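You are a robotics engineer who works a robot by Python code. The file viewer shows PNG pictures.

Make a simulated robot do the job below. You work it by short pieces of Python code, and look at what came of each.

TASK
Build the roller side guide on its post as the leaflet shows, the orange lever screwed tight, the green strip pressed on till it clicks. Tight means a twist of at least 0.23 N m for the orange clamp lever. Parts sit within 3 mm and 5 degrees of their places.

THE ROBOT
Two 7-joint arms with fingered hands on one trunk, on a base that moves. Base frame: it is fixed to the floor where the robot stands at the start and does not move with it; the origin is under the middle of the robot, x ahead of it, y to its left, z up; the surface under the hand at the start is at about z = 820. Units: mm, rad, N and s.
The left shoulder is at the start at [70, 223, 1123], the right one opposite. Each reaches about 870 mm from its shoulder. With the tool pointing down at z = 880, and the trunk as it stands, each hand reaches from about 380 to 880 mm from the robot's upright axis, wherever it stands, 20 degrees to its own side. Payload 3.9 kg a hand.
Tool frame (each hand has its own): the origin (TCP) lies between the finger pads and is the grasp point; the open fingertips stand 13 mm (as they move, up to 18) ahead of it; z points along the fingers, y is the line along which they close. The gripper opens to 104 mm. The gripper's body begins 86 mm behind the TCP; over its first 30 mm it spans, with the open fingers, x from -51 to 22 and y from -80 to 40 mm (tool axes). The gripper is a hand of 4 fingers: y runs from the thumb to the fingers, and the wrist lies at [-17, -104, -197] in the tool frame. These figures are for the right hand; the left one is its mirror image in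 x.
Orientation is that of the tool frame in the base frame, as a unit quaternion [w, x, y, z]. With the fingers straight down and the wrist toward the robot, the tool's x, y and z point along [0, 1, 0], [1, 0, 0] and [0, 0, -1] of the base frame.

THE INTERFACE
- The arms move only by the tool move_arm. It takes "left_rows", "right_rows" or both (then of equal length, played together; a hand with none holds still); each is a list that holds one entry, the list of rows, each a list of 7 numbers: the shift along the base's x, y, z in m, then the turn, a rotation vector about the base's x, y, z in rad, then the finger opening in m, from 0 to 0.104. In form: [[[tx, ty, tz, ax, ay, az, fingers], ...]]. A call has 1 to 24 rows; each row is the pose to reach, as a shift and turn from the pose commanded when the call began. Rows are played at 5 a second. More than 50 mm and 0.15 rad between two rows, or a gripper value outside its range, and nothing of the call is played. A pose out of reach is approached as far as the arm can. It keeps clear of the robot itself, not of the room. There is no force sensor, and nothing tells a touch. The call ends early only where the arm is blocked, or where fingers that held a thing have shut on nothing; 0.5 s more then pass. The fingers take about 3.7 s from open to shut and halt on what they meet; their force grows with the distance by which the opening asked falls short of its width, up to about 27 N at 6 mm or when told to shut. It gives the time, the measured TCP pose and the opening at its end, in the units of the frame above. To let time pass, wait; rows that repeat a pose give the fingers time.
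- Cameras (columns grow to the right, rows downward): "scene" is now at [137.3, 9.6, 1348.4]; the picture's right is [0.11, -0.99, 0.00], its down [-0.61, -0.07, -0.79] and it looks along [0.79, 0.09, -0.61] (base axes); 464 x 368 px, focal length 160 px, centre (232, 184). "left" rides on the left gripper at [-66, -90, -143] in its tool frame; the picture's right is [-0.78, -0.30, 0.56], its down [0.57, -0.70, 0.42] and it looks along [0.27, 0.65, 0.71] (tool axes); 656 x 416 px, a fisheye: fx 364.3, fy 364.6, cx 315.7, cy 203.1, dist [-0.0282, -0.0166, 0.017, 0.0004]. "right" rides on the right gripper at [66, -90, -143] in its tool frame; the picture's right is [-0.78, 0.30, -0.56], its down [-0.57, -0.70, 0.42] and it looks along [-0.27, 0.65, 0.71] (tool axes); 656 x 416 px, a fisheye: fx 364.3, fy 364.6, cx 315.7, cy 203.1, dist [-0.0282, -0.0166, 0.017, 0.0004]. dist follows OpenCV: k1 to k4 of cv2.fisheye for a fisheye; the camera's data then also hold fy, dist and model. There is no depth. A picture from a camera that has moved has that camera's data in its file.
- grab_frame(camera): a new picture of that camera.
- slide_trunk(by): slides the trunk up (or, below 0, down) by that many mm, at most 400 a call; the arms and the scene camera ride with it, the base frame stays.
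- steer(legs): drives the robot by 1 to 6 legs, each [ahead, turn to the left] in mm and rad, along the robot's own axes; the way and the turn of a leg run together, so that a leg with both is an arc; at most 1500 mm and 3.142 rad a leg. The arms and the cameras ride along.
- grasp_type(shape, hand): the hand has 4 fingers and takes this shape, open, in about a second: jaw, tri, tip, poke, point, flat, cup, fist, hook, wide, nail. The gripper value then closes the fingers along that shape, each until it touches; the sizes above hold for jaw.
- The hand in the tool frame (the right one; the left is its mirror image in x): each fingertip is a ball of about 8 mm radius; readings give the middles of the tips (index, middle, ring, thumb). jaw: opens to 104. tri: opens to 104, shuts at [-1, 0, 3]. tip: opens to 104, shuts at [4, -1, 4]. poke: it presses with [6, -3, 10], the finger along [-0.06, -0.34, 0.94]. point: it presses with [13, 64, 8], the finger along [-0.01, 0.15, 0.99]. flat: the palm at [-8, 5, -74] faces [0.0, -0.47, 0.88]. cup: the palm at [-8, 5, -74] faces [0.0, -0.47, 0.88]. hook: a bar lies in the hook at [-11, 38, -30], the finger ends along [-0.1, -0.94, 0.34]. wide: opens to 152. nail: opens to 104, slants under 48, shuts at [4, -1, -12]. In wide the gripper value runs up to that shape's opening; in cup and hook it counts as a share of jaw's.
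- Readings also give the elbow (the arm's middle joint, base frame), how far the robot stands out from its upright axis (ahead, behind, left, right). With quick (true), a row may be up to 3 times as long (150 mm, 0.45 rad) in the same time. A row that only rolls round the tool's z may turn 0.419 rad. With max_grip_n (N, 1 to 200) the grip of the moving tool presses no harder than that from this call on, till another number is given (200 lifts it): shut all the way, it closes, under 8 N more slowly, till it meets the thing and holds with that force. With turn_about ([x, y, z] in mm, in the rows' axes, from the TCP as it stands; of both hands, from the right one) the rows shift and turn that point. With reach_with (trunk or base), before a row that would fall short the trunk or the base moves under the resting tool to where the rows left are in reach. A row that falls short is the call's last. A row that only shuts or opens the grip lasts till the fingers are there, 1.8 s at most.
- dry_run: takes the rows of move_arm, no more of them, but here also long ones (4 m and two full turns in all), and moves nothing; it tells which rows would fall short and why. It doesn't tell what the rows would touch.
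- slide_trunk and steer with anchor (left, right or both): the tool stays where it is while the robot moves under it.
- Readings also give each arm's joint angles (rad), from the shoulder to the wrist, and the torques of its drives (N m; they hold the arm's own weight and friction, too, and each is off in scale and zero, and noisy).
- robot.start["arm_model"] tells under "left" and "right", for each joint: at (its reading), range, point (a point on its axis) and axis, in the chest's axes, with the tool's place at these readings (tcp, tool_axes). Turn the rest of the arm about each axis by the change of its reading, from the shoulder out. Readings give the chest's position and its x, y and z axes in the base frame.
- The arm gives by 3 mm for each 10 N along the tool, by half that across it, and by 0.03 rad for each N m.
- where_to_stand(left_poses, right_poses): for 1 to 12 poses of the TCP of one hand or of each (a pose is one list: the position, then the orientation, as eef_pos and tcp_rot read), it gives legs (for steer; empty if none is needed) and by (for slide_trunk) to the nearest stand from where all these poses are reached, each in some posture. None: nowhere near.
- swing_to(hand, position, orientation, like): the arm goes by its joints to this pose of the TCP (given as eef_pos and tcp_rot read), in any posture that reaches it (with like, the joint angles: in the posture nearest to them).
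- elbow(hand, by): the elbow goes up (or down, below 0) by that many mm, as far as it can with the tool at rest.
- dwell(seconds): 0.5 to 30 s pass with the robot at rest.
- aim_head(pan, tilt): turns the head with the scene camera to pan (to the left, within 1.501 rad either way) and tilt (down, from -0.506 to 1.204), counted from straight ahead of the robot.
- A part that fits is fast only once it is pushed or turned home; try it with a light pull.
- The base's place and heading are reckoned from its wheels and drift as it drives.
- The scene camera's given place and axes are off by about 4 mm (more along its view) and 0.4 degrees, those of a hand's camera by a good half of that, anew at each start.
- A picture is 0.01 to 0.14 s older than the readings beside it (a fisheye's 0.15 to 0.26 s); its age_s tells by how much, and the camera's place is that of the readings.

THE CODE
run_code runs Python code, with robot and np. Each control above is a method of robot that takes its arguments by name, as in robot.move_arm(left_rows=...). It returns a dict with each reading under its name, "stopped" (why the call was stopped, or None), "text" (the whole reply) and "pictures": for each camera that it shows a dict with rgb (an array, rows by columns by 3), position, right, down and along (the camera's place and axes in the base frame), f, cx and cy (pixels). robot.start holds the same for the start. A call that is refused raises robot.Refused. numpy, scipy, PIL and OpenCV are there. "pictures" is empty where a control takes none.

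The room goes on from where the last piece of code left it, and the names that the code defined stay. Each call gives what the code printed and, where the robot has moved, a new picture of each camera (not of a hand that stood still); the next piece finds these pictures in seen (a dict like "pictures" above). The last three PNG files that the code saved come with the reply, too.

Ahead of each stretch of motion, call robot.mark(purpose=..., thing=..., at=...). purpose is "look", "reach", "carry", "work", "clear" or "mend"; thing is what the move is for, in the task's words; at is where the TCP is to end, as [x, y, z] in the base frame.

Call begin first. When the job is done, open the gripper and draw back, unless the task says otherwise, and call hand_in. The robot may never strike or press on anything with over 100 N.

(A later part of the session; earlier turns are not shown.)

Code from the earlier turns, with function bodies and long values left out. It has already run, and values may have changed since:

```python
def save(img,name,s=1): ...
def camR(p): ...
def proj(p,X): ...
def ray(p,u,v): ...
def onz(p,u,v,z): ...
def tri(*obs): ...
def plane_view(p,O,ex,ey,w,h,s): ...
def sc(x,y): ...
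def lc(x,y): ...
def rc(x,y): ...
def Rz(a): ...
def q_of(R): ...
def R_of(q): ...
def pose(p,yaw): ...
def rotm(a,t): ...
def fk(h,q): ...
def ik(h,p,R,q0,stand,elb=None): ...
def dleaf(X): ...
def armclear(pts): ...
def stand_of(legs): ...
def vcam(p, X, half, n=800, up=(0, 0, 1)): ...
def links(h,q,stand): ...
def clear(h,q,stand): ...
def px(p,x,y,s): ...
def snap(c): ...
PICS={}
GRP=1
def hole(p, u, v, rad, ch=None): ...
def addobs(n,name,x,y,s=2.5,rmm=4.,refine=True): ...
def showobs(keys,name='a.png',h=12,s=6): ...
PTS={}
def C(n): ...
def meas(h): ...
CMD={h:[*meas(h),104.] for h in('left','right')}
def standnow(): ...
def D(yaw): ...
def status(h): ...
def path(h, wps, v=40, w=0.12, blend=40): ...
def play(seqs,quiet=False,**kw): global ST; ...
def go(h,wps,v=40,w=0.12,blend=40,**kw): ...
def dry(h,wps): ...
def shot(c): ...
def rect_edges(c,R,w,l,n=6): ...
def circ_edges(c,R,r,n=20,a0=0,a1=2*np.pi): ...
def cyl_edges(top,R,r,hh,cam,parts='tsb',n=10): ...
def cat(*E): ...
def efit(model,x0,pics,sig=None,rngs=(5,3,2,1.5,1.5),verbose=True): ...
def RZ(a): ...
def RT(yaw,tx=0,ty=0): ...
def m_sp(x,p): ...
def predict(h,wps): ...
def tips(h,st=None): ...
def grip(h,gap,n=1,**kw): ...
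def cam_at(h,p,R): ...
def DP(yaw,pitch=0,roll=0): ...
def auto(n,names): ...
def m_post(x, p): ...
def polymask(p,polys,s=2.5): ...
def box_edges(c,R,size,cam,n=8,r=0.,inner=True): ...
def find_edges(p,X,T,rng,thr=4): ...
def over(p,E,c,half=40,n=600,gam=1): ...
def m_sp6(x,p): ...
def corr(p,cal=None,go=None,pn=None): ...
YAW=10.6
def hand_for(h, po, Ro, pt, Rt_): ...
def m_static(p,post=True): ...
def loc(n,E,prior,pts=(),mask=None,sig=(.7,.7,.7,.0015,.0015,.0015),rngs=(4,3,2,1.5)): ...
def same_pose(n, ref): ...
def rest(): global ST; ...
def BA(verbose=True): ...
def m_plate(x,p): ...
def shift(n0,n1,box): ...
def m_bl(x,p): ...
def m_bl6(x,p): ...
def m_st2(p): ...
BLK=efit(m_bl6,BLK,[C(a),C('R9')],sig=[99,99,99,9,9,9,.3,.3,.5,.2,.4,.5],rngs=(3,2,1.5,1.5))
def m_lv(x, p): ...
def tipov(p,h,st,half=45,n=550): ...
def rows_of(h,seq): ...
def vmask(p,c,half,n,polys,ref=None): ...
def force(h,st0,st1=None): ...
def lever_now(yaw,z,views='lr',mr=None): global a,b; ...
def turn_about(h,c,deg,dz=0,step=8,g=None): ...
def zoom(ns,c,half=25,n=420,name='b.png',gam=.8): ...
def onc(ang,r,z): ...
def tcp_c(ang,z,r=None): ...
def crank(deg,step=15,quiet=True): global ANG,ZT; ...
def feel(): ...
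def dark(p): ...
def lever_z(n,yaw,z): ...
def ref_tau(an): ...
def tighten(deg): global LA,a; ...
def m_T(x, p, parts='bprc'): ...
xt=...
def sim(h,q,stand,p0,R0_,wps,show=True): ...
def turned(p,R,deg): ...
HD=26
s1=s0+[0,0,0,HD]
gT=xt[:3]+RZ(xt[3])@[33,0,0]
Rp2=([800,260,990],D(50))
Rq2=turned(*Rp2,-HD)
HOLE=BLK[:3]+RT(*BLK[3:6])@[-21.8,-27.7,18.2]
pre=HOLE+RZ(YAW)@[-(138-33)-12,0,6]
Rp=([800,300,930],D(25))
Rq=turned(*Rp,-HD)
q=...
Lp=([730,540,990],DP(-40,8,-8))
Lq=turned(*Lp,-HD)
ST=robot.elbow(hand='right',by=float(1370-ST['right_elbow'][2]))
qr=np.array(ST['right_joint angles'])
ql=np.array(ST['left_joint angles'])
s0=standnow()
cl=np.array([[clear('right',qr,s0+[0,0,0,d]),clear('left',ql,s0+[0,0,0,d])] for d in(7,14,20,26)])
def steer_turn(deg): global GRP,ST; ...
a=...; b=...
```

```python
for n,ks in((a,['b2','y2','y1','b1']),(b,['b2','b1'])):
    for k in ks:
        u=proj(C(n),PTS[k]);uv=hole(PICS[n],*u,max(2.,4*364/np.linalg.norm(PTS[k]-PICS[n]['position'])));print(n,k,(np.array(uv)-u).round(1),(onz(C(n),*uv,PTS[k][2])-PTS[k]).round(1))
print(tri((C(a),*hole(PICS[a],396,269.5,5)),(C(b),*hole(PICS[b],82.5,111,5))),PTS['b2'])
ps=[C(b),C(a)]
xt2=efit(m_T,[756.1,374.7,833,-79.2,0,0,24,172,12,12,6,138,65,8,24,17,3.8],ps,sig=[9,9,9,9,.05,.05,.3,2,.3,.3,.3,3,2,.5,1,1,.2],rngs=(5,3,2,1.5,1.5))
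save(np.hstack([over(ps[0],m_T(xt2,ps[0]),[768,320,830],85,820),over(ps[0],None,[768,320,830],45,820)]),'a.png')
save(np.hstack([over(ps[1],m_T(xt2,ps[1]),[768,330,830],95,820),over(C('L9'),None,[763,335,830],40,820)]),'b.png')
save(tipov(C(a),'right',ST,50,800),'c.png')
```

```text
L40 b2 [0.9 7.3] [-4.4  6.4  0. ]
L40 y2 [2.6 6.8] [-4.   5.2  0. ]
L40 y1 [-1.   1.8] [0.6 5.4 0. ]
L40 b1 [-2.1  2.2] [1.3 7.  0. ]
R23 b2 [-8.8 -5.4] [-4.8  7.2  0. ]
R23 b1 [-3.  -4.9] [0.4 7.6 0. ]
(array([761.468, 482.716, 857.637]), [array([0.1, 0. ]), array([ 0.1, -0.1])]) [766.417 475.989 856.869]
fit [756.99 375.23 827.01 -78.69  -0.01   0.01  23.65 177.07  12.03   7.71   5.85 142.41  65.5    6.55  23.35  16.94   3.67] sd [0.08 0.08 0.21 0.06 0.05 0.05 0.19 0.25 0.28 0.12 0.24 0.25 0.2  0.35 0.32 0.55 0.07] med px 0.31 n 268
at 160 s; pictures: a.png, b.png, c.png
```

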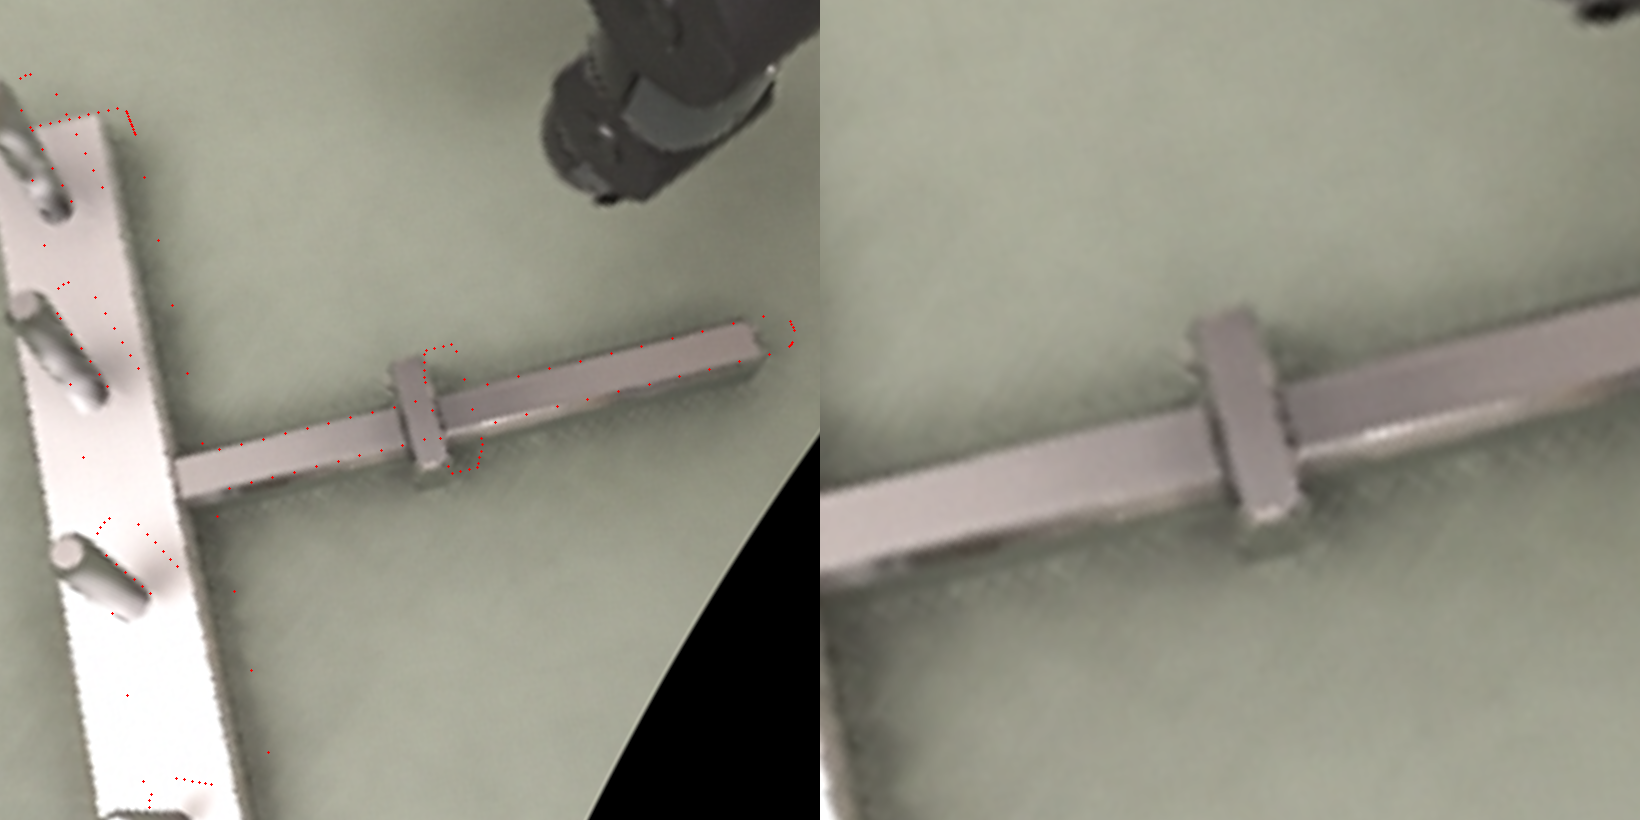

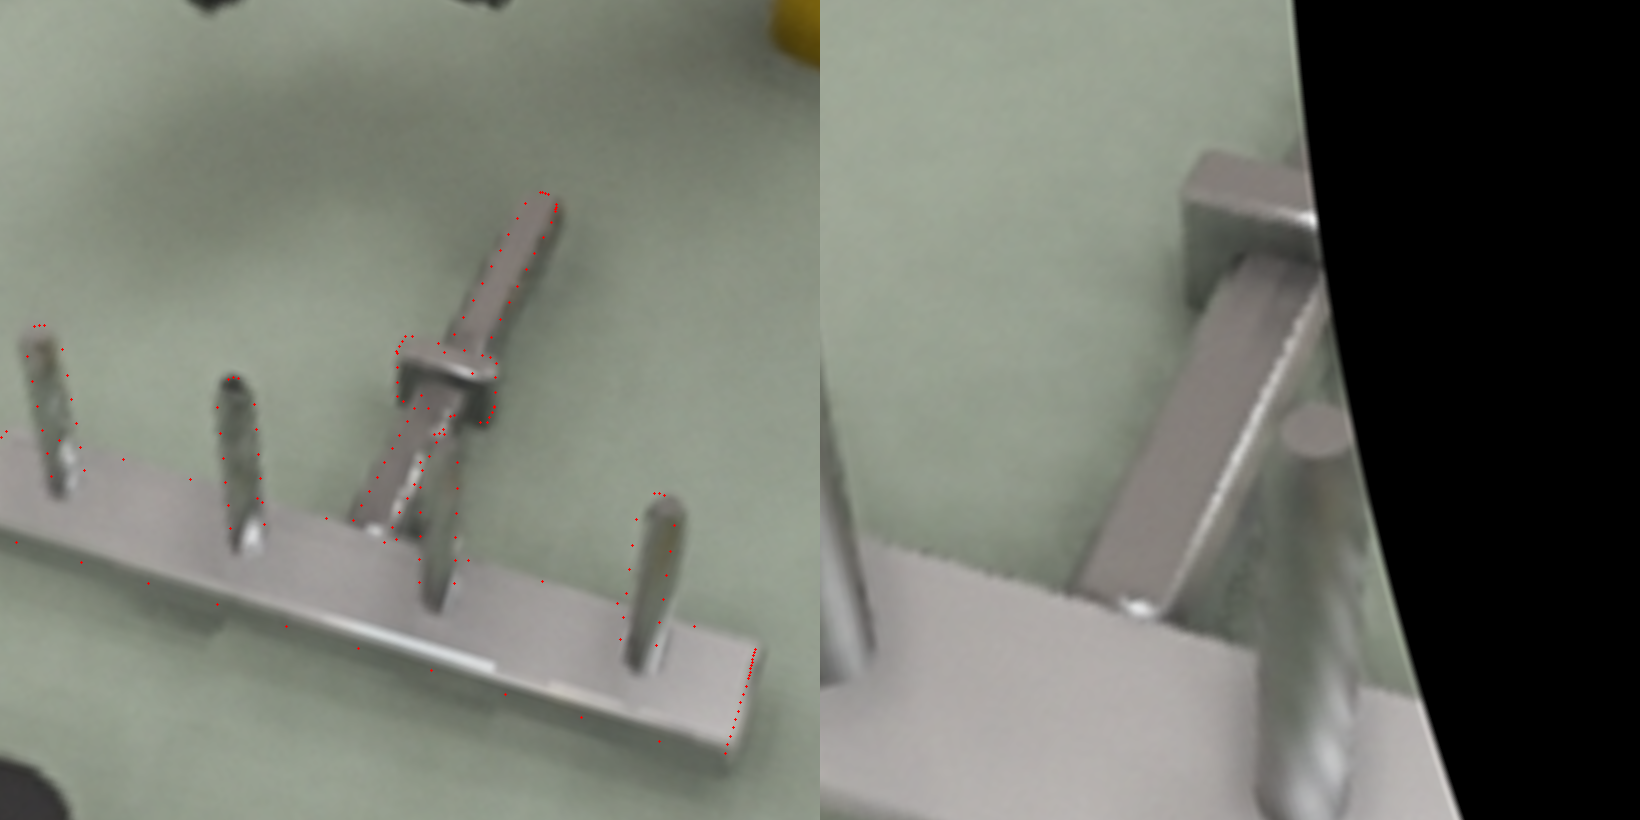

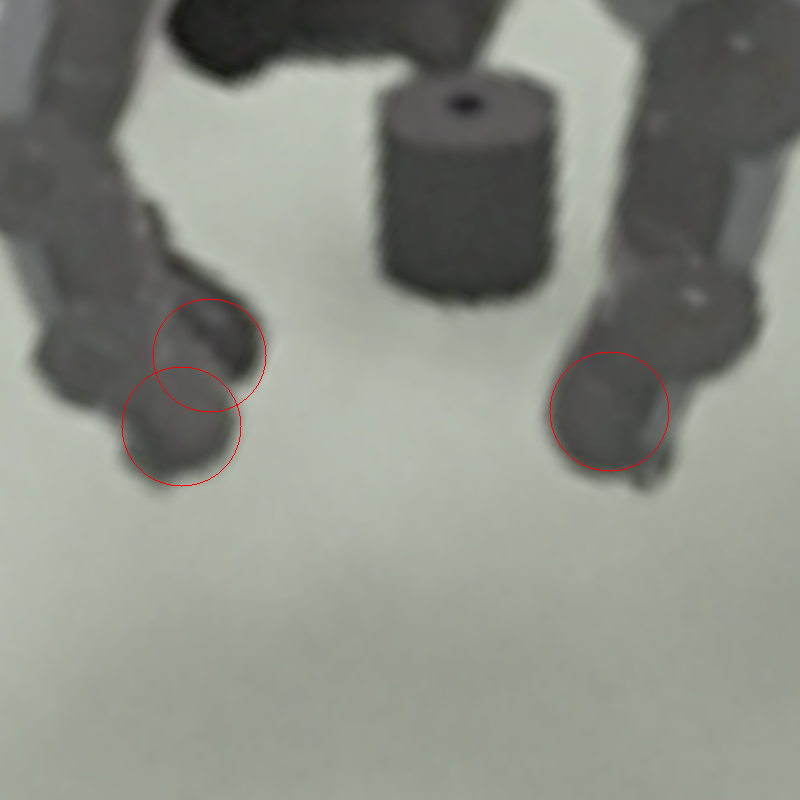

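```python
def m_Ttop(x,p):
    R=RT(*x[3:6]);o=x[:3];bw,bl,bh,rw,rz,tp,cx,ct,cw,ch,pr_=x[6:17]
    def two(x0,x1):
        X,T=rect_edges(o+R@[(x0+x1)/2,0,-.3],R,x1-x0,rw-3,10);return X[:20],T[:20]
    return cat(m_T(x,p,'p'),rect_edges(o-R[:,2]*.3,R,bw-.6,bl-.6,12),two(12,cx-4),two(cx+4,tp),rect_edges(o+R@[cx,0,ch-bh],R,ct-.6,cw-.6,4))
xt2=efit(m_Ttop,[752.8,381.3,833.5,-78.5,0,0,24,172,12,12,6,138,65,8,24,17,3.8],ps,sig=[9,9,9,9,.05,.05,.3,2,.03,.5,.3,3,2,.5,1,1,.2],rngs=(4,3,2,1.5,1.5))
save(np.hstack([over(ps[0],m_Ttop(xt2,ps[0]),[765,335,830],100,820),over(ps[1],m_Ttop(xt2,ps[1]),[765,350,835],105,820)]),'a.png')
v=vcam(ps[0],[768,320,830],85,820);print(RZ(xt2[3]).T@(onz(v,757,338,xt2[2]-1)-xt2[:3]))
def m_rol(x,p,parts='tsb'):
    R=RT(0,x[3],x[4]);top=x[:3]+R[:,2]*x[6];return cat(cyl_edges(top,R,x[5],x[6],p['position'],parts),circ_edges(top,R,x[7],12))
xr_=efit(m_rol,[761.5,482.7,821,0,0,18,36,4.4],ps,sig=[9,9,9,.01,.01,2,3,1],rngs=(3,2,1.5,1.5))
xy_=efit(m_rol,[654.8,455.5,821,0,0,20,36,4.4],[C('L17'),C('L8'),C('L2'),C('R6')],sig=[9,9,9,.01,.01,2,3,1],rngs=(3,2,1.5,1.5))
save(np.hstack([over(p,m_rol(x,p),x[:3]+[0,0,18],35,550,.7) for p,x in((ps[0],xr_),(ps[1],xr_),(C('L17'),xy_))]),'b.png')
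```

```text
fit [752.35 381.13 833.64 -78.8    0.03   0.02  25.59 173.97  12.    11.25   6.   138.01  64.28   7.49  24.07  17.19   3.85] sd [0.05 0.06 0.19 0.04 0.05 0.05 0.16 0.19 0.03 0.13 0.3  3.   0.19 0.27 0.29 0.34 0.04] med px 0.25 n 304
[136.995  -0.062  -1.   ]
fit [761.39 482.66 821.88  -0.     0.    18.72  35.84   4.3 ] sd [0.07 0.07 0.28 0.01 0.01 0.05 0.3  0.09] med px 0.15 n 137
fit [654.9  455.5  821.22  -0.     0.    18.92  35.67   4.47] sd [0.05 0.06 0.22 0.01 0.01 0.04 0.23 0.06] med px 0.23 n 243
at 160 s; pictures: a.png, b.png
```

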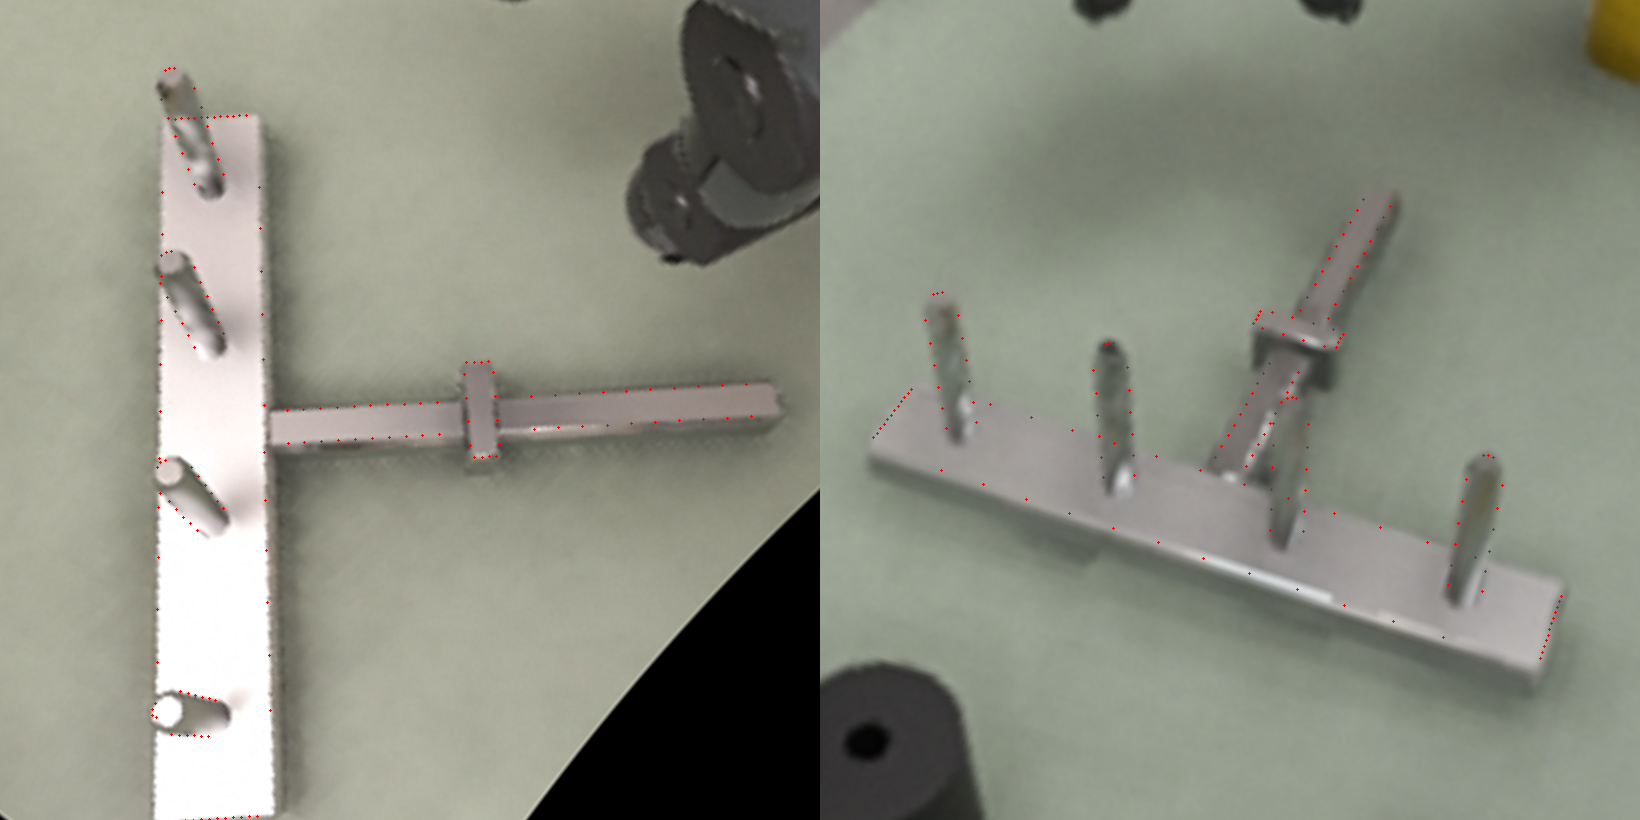

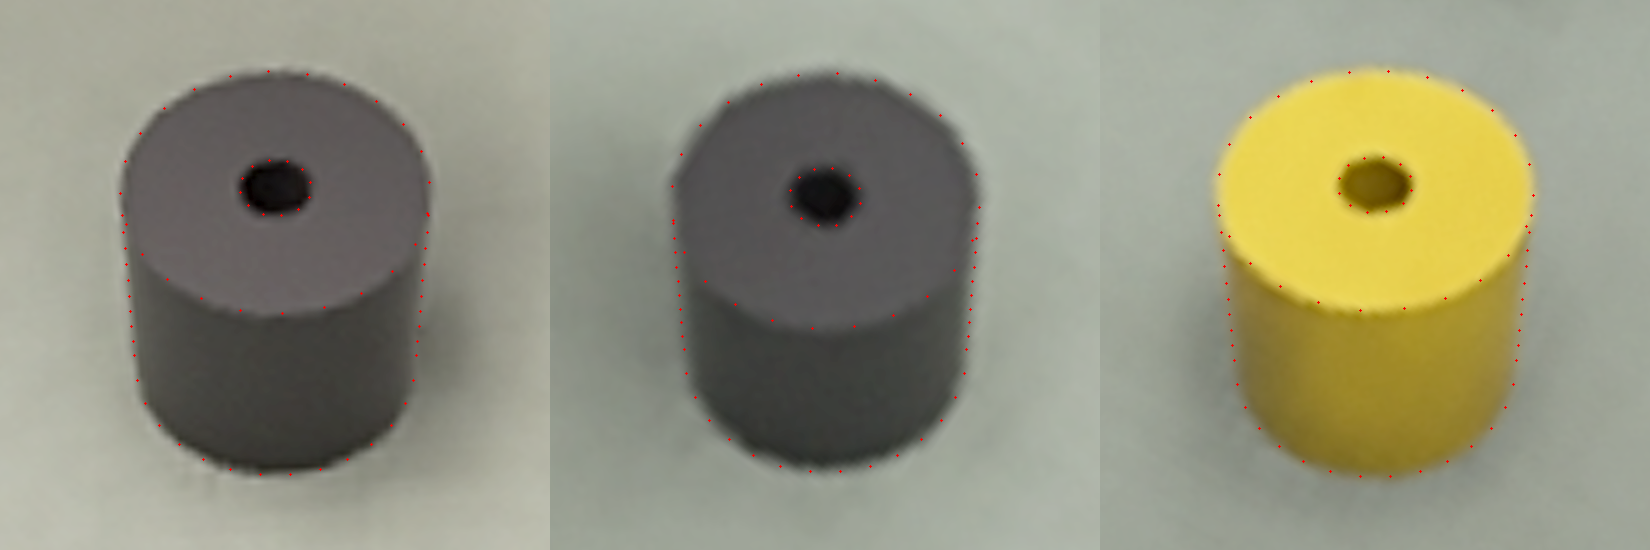

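```python
yT=xt2[3]+90;gT=xt2[:3]+RZ(xt2[3])@[34,0,0]-[1,-.7,0];gT[2]=838;ofs=RZ(xt2[3])@[6,0,0]
wp=[(gT+ofs+[0,0,62],D(yT),30),(gT+ofs*.5+[0,0,20],None,28),(gT,None,28)]
if predict('right',wp)>70:
    go('right',wp,v=14,blend=8);rest();S3_=ST
    a=shot('left');b=shot('right')
    save(np.hstack([over(C(n),None,gT+[0,0,10],55,800,.7) for n in(a,b)]),'a.png')
```

```text
pred right min clear [134.  78.  92. 152.] end [134.  78. 114. 176.] q [ 1.3   0.51 -2.17  1.37  0.55 -0.81  2.24] elbow [ 617.   72. 1287.] err 0.0
right t 163.2 stopped None pos [759.3 347.3 837.2] ypr [11.45  0.22  0.27] err [ 1.3 -1.2 -0.8] [0.22 0.27 0.25] gap 28.5
   tips [[9.8, 21.7, 3.7], [-10.6, 22.1, 3.1], [-29.4, -7.1, -53.7], [-0.4, -22.6, 3.7]]
   q [ 1.269  0.531 -2.128  1.368  0.531 -0.813  2.21 ] tau [16.36, 4.42, 5.48, -1.32, -0.92, -0.34, -0.07] elbow [618.0, 67.2, 1281.5] chest [ 168.9  162.1 1350.8   26.5] clear [132.  79. 116. 178.]
pic L41
pic R24
at 164 s; pictures: scene, right, a.png
```

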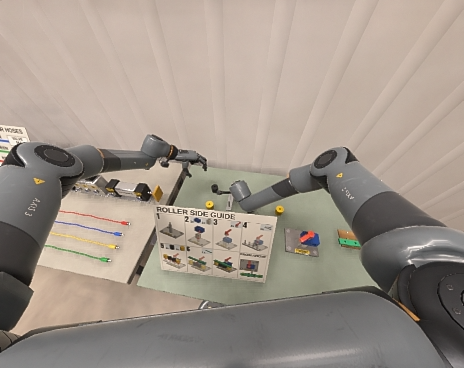

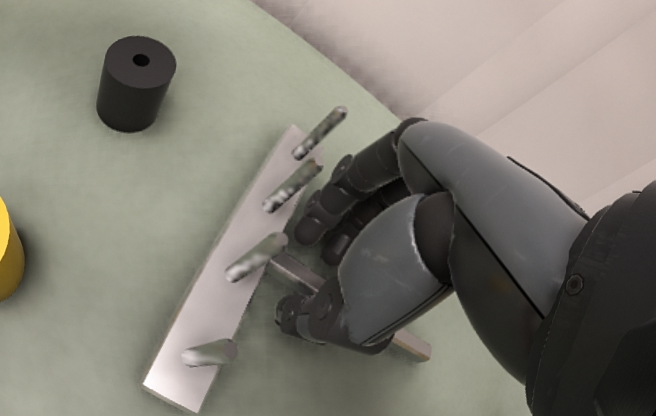

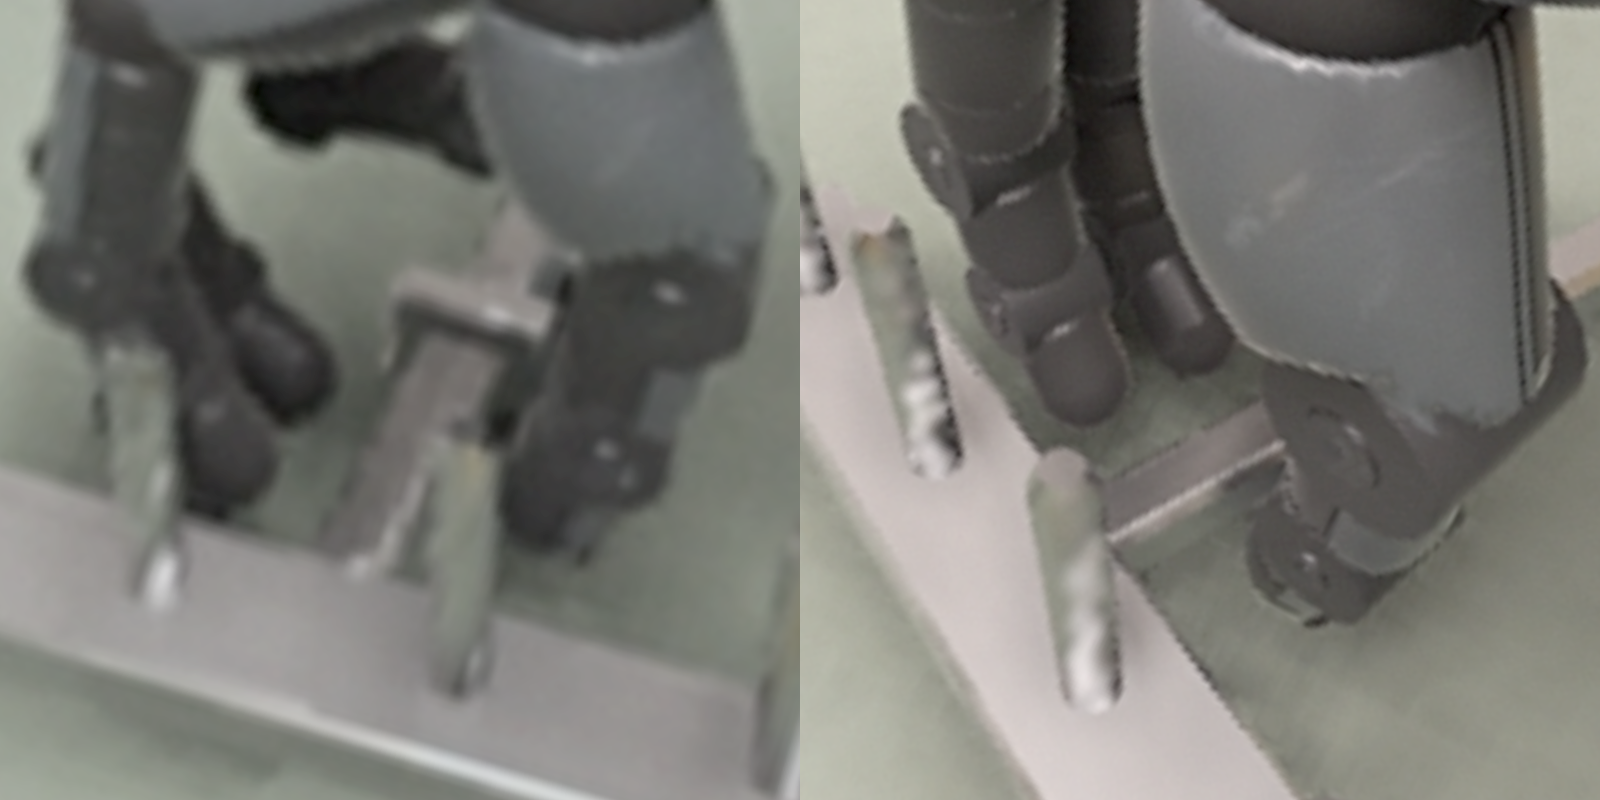

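```python
p2=CMD['right'][0].copy()
for dz in(3,4.5,6,7.5):
    go('right',[(p2-[0,0,dz],None,24)],v=4,quiet=True)
    F=force('right',S3_);e=meas('right')[0]-CMD['right'][0];print(dz,F.round(1),e.round(1),ST['right_fingertips'])
    if F[2]>2.5 or e[2]>1.5: break
grip('right',0,max_grip_n=200);rest();print(force('right',S3_))
a0=shot('left');b0=shot('right')
robot.mark(purpose="carry",thing="pin arm (roller carrier)",at=pre.tolist())
go('right',[(p2+[0,0,25],None,None)],v=6);rest();print(force('right',S3_))
a=shot('left');b=shot('right')
save(np.vstack([np.hstack([over(C(n),None,gT+[0,0,z],95,800,.7) for n in ns]) for ns,z in(((a0,b0),10),((a,b),38))]),'a.png')
```

```text
3 [-1.7 -1.7  3. ] [ 1.2 -1.8 -0.8] [[9.0, 20.7, 2.9], [-10.4, 18.6, 4.8], [-29.4, -7.1, -53.7], [-0.1, -19.7, 2.7]]
right t 166.1 stopped None pos [758.5 347.3 840.6] ypr [11.28 -0.03  0.32] err [ 0.5 -1.2  5.6] [0.32 0.03 0.08] gap 6.0
   tips [[6.9, 6.4, 2.2], [-11.9, 8.1, 3.3], [-29.8, -7.9, -58.6], [-1.4, -4.0, 0.0]]
   q [ 1.269  0.531 -2.124  1.368  0.531 -0.815  2.208] tau [12.99, 2.97, 2.47, 0.67, 0.13, 0.1, -0.21] elbow [619.1, 66.8, 1277.0] chest [ 166.   162.  1350.1   26.5] clear [130.  76. 114. 176.]
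[1.164 0.569 9.308]
pic L42
pic R25
STOPPED stopped in row 7 (right hand): the held thing left the tool; the commanded pose is now the measured one
right t 168.2 stopped stopped in row 7 (right hand): the held thing left the tool; the commanded pose is now the measured one pos [757.8 346.4 861.3] ypr [11.45  0.29  0.35] err [-0.2 -2.1 -1.7] [0.29 0.35 0.25] gap 0.0
   tips [[7.3, 6.4, 3.4], [-10.9, 3.5, 4.7], [-30.2, -7.3, -54.5], [-0.5, -7.2, 3.2]]
   q [ 1.332  0.579 -2.129  1.464  0.557 -0.841  2.206] tau [16.83, 4.03, 5.54, -1.44, -0.85, -0.41, -0.08] elbow [626.3, 59.2, 1301.5] chest [ 169.2  162.  1348.9   26.5] clear [153.  82. 103. 166.]
[-0.518 -0.458  0.05 ]
pic L43
pic R26
at 169 s; pictures: scene, right, a.png
```

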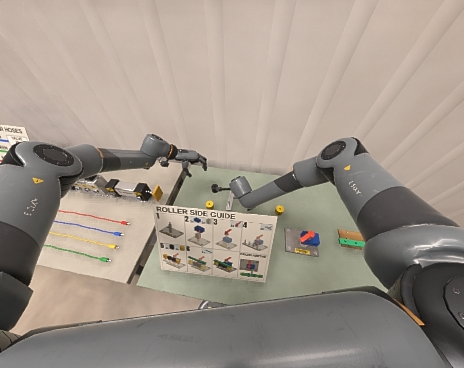

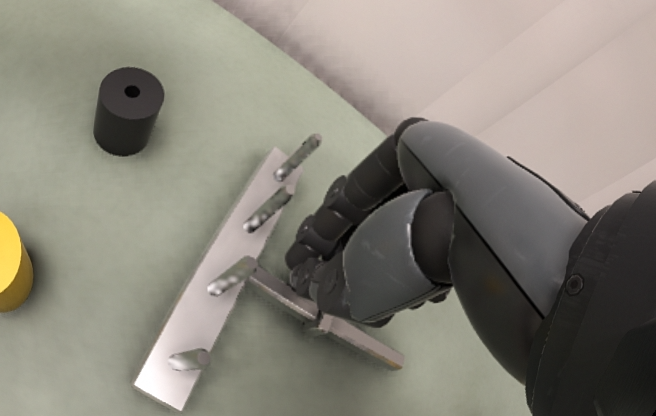

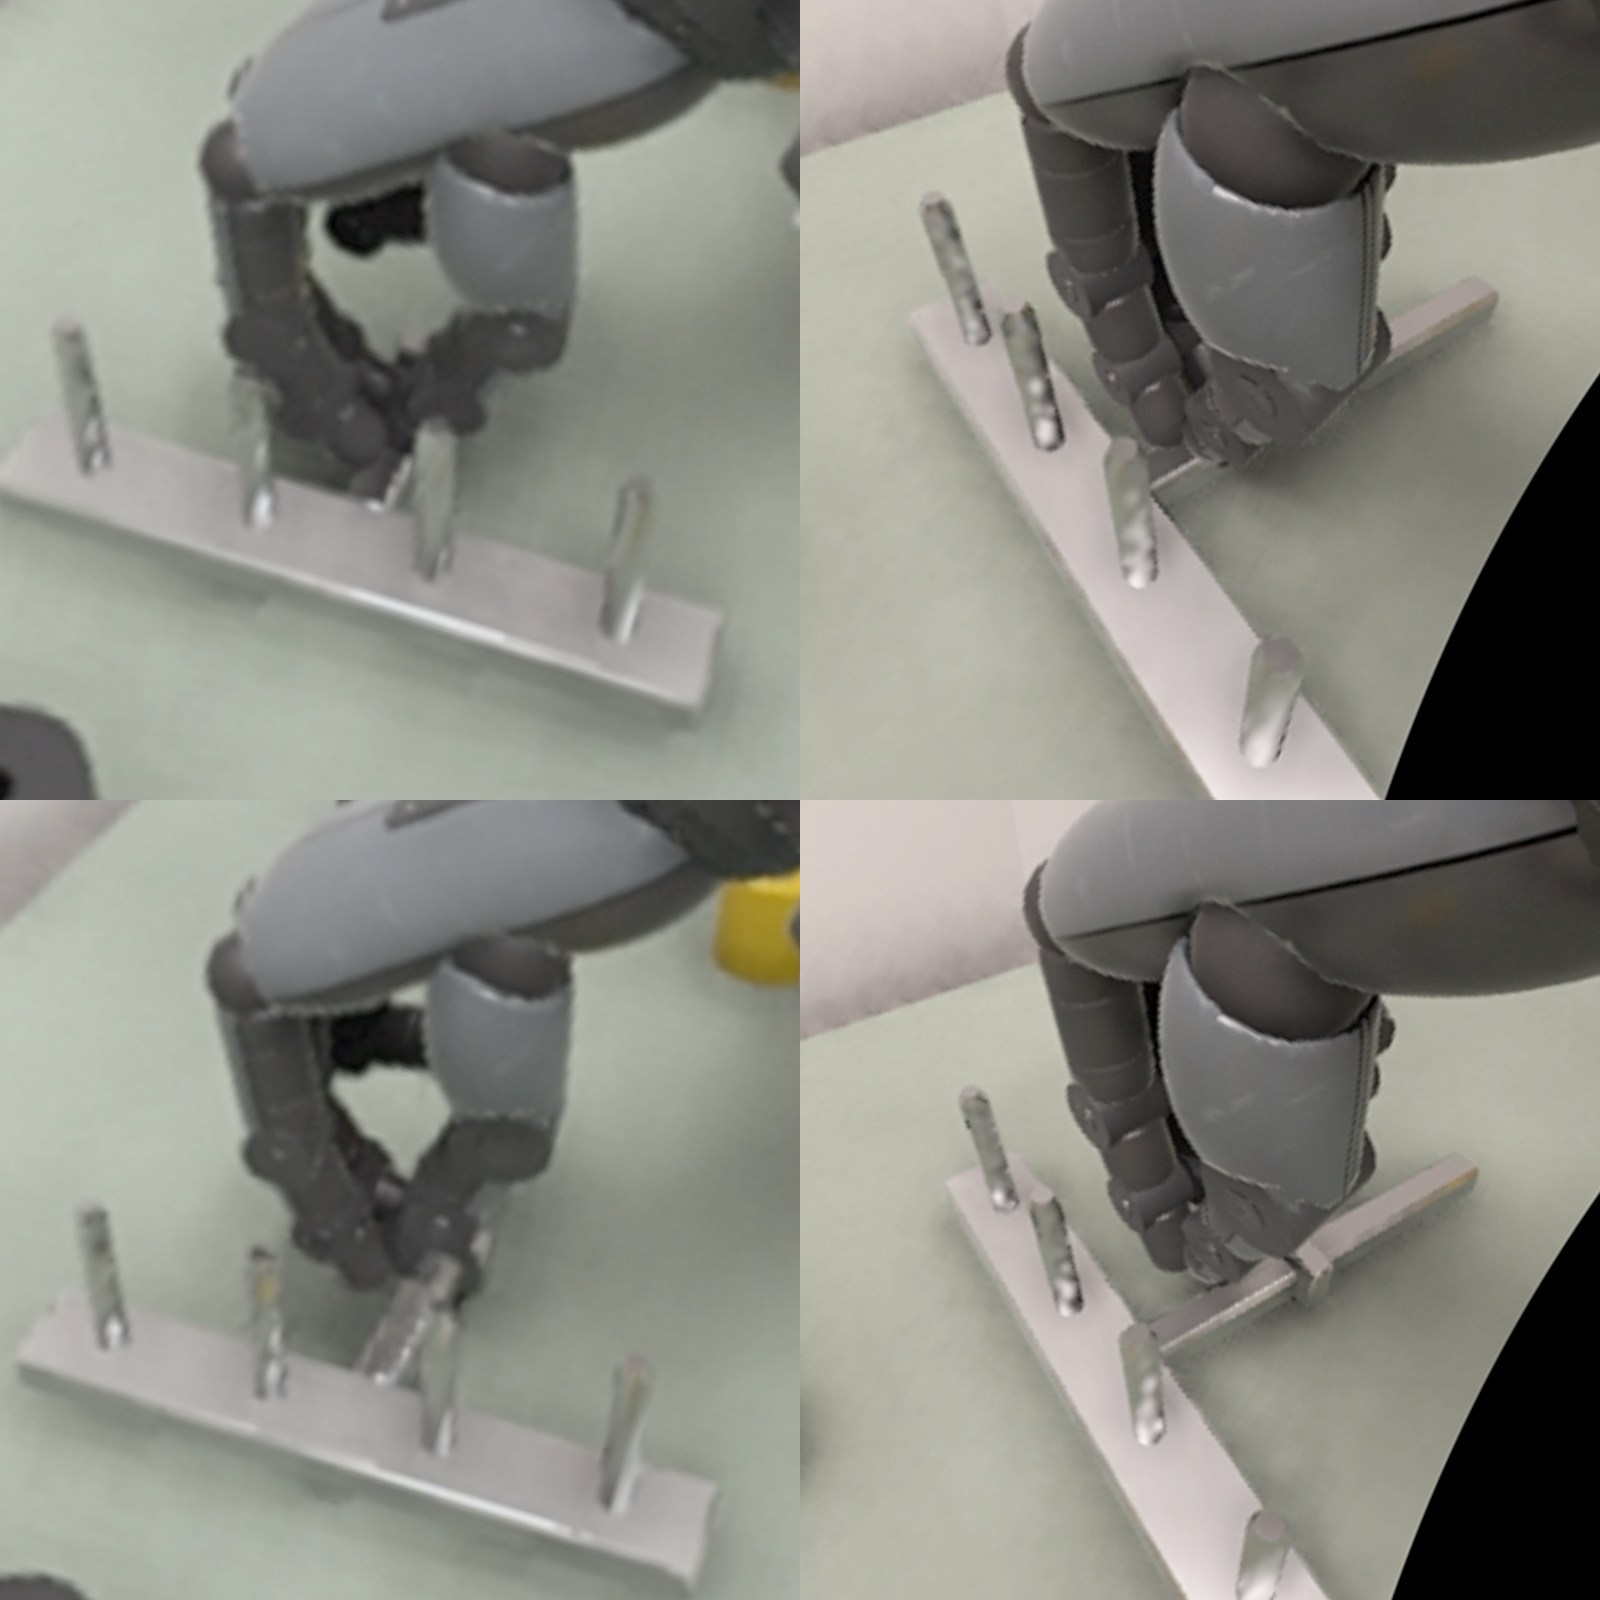

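```python
CMD['right']=[*meas('right'),0.]
robot.mark(purpose="mend",thing="pin arm (roller carrier)",at=[float(gT[0]),float(gT[1]),831])
play({'right':[(CMD['right'][0],CMD['right'][1],26)]},quiet=True)
g2=np.array([gT[0]+.5,gT[1]+1.5,838.])
go('right',[(g2,D(yT),26)],v=8,quiet=True);S3_=ST;print(meas('right')[0]-CMD['right'][0])
for z in(834,832,830.5,829,827.5):
    go('right',[([g2[0],g2[1],z],None,None)],v=4,quiet=True)
    F=force('right',S3_);e=meas('right')[0]-CMD['right'][0];print(z,F.round(1),e.round(1),ST['right_fingertips'])
    if F[2]>7 or e[2]>2.5: break
grip('right',0,max_grip_n=10);rest();status('right');print(force('right',S3_))
a0=shot('left');b0=shot('right')
save(np.hstack([over(C(n),None,gT+[0,0,0],50,800,.7) for n in(a0,b0)]),'a.png')
```

```text
[-0.456  1.023 -0.1  ]
834 [-0.6 -0.7  1.7] [-0.2  1.1  0.1] [[8.3, 21.0, 4.4], [-10.7, 21.2, 4.5], [-30.3, -6.5, -54.2], [-0.6, -22.3, 3.3]]
832 [-1.3 -1.5  5.6] [0.1 1.2 1.7] [[8.3, 21.0, 4.4], [-10.7, 21.2, 4.5], [-30.3, -6.5, -54.2], [-0.6, -22.3, 3.3]]
830.5 [-0.  -0.1  5.2] [0.2 2.5 3.4] [[8.0, 20.8, 3.2], [-10.7, 21.2, 4.5], [-30.3, -6.5, -54.2], [-0.6, -22.3, 3.3]]
right t 175.3 stopped None pos [758.7 351.5 833.7] ypr [11.03  0.07  0.09] err [0.2 1.5 3.2] [ 0.07  0.09 -0.17] gap 4.5
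   tips [[7.7, 8.9, 3.7], [-10.9, 9.1, 3.5], [-30.3, -7.1, -58.6], [-1.4, -14.5, 3.0]]
   q [ 1.262  0.51  -2.119  1.347  0.545 -0.822  2.203] tau [15.07, 3.8, 4.13, -1.06, -0.56, -0.45, -0.1] elbow [616.2, 69.2, 1274.3] chest [ 167.8  161.8 1349.4   26.5] clear [126.  77. 116. 179.]
right t 175.8 stopped None pos [758.7 351.5 833.7] ypr [11.03  0.07  0.09] err [0.2 1.5 3.2] [ 0.07  0.09 -0.17] gap 4.4
   tips [[7.7, 8.9, 3.7], [-10.9, 9.1, 3.5], [-29.9, -6.3, -63.5], [-1.4, -14.5, 3.0]]
   q [ 1.262  0.51  -2.119  1.347  0.543 -0.822  2.203] tau [14.68, 3.75, 3.99, -1.49, -0.44, -0.41, -0.07] elbow [616.2, 69.2, 1274.3] chest [ 167.8  161.9 1349.4   26.5] clear [126.  77. 116. 179.]
[-1.98  -0.283  6.254]
pic L44
pic R27
at 176 s; pictures: scene, right, a.png
```

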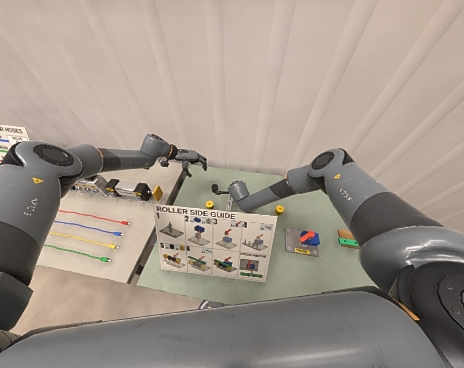

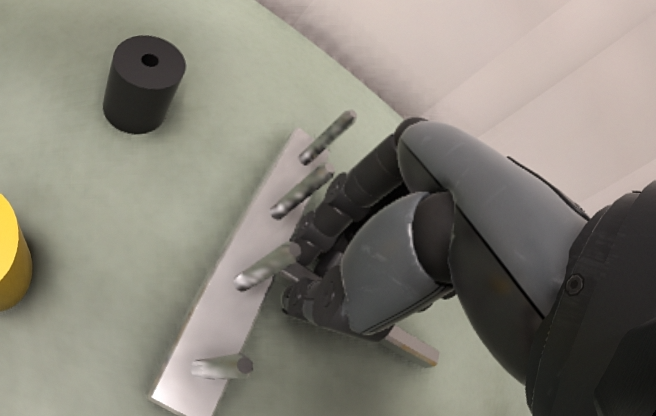

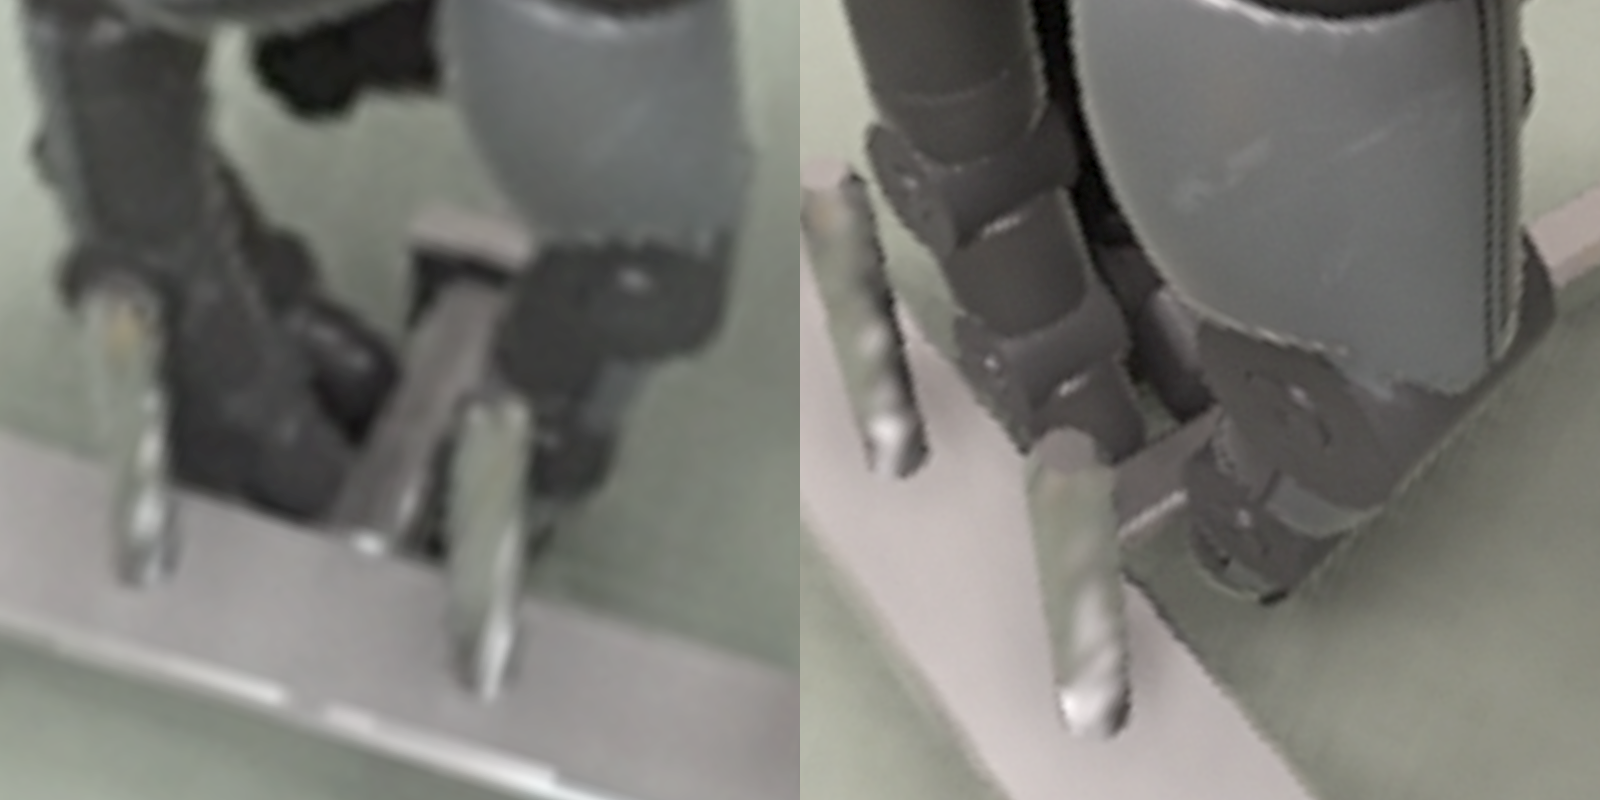

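```python
robot.mark(purpose="carry",thing="pin arm (roller carrier)",at=pre.tolist())
ok=go('right',[([g2[0],g2[1],839.5],None,None)],v=2);rest();print(force('right',S3_),ST['right_fingertips'])
a=shot('left');b=shot('right')
save(np.vstack([np.hstack([over(C(n),None,gT+[0,0,z],95,800,.7) for n in ns]) for ns,z in(((a0,b0),10),((a,b),15.5))]),'a.png')
print(shift(b0,b,(185,350,260,390)),shift(b0,b,(395,330,445,375)),shift(b0,b,(295,105,360,170)))
```

```text
right t 177.3 stopped None pos [758.7 351.5 839.6] ypr [11.03 -0.07 -0.09] err [0.2 1.5 0.1] [-0.07 -0.09 -0.17] gap 4.5
   tips [[7.7, 8.9, 3.7], [-10.8, 9.8, 3.6], [-30.2, -4.7, -63.6], [-1.4, -14.5, 3.0]]
   q [ 1.288  0.517 -2.14   1.372  0.552 -0.827  2.218] tau [18.74, 4.41, 5.76, -1.21, -0.95, -0.61, -0.05] elbow [614.7, 69.7, 1282.1] chest [ 169.6  161.3 1347.2   26.5] clear [132.  79. 116. 179.]
[-1.743 -1.251  0.063] [[7.7, 8.9, 3.7], [-10.8, 9.8, 3.6], [-30.2, -4.7, -63.6], [-1.4, -14.5, 3.0]]
pic L45
pic R28
(array([-8, 12]), 0.88) (array([ 8, -1]), 0.96) (array([-4,  0]), 0.83)
at 178 s; pictures: scene, right, a.png
```

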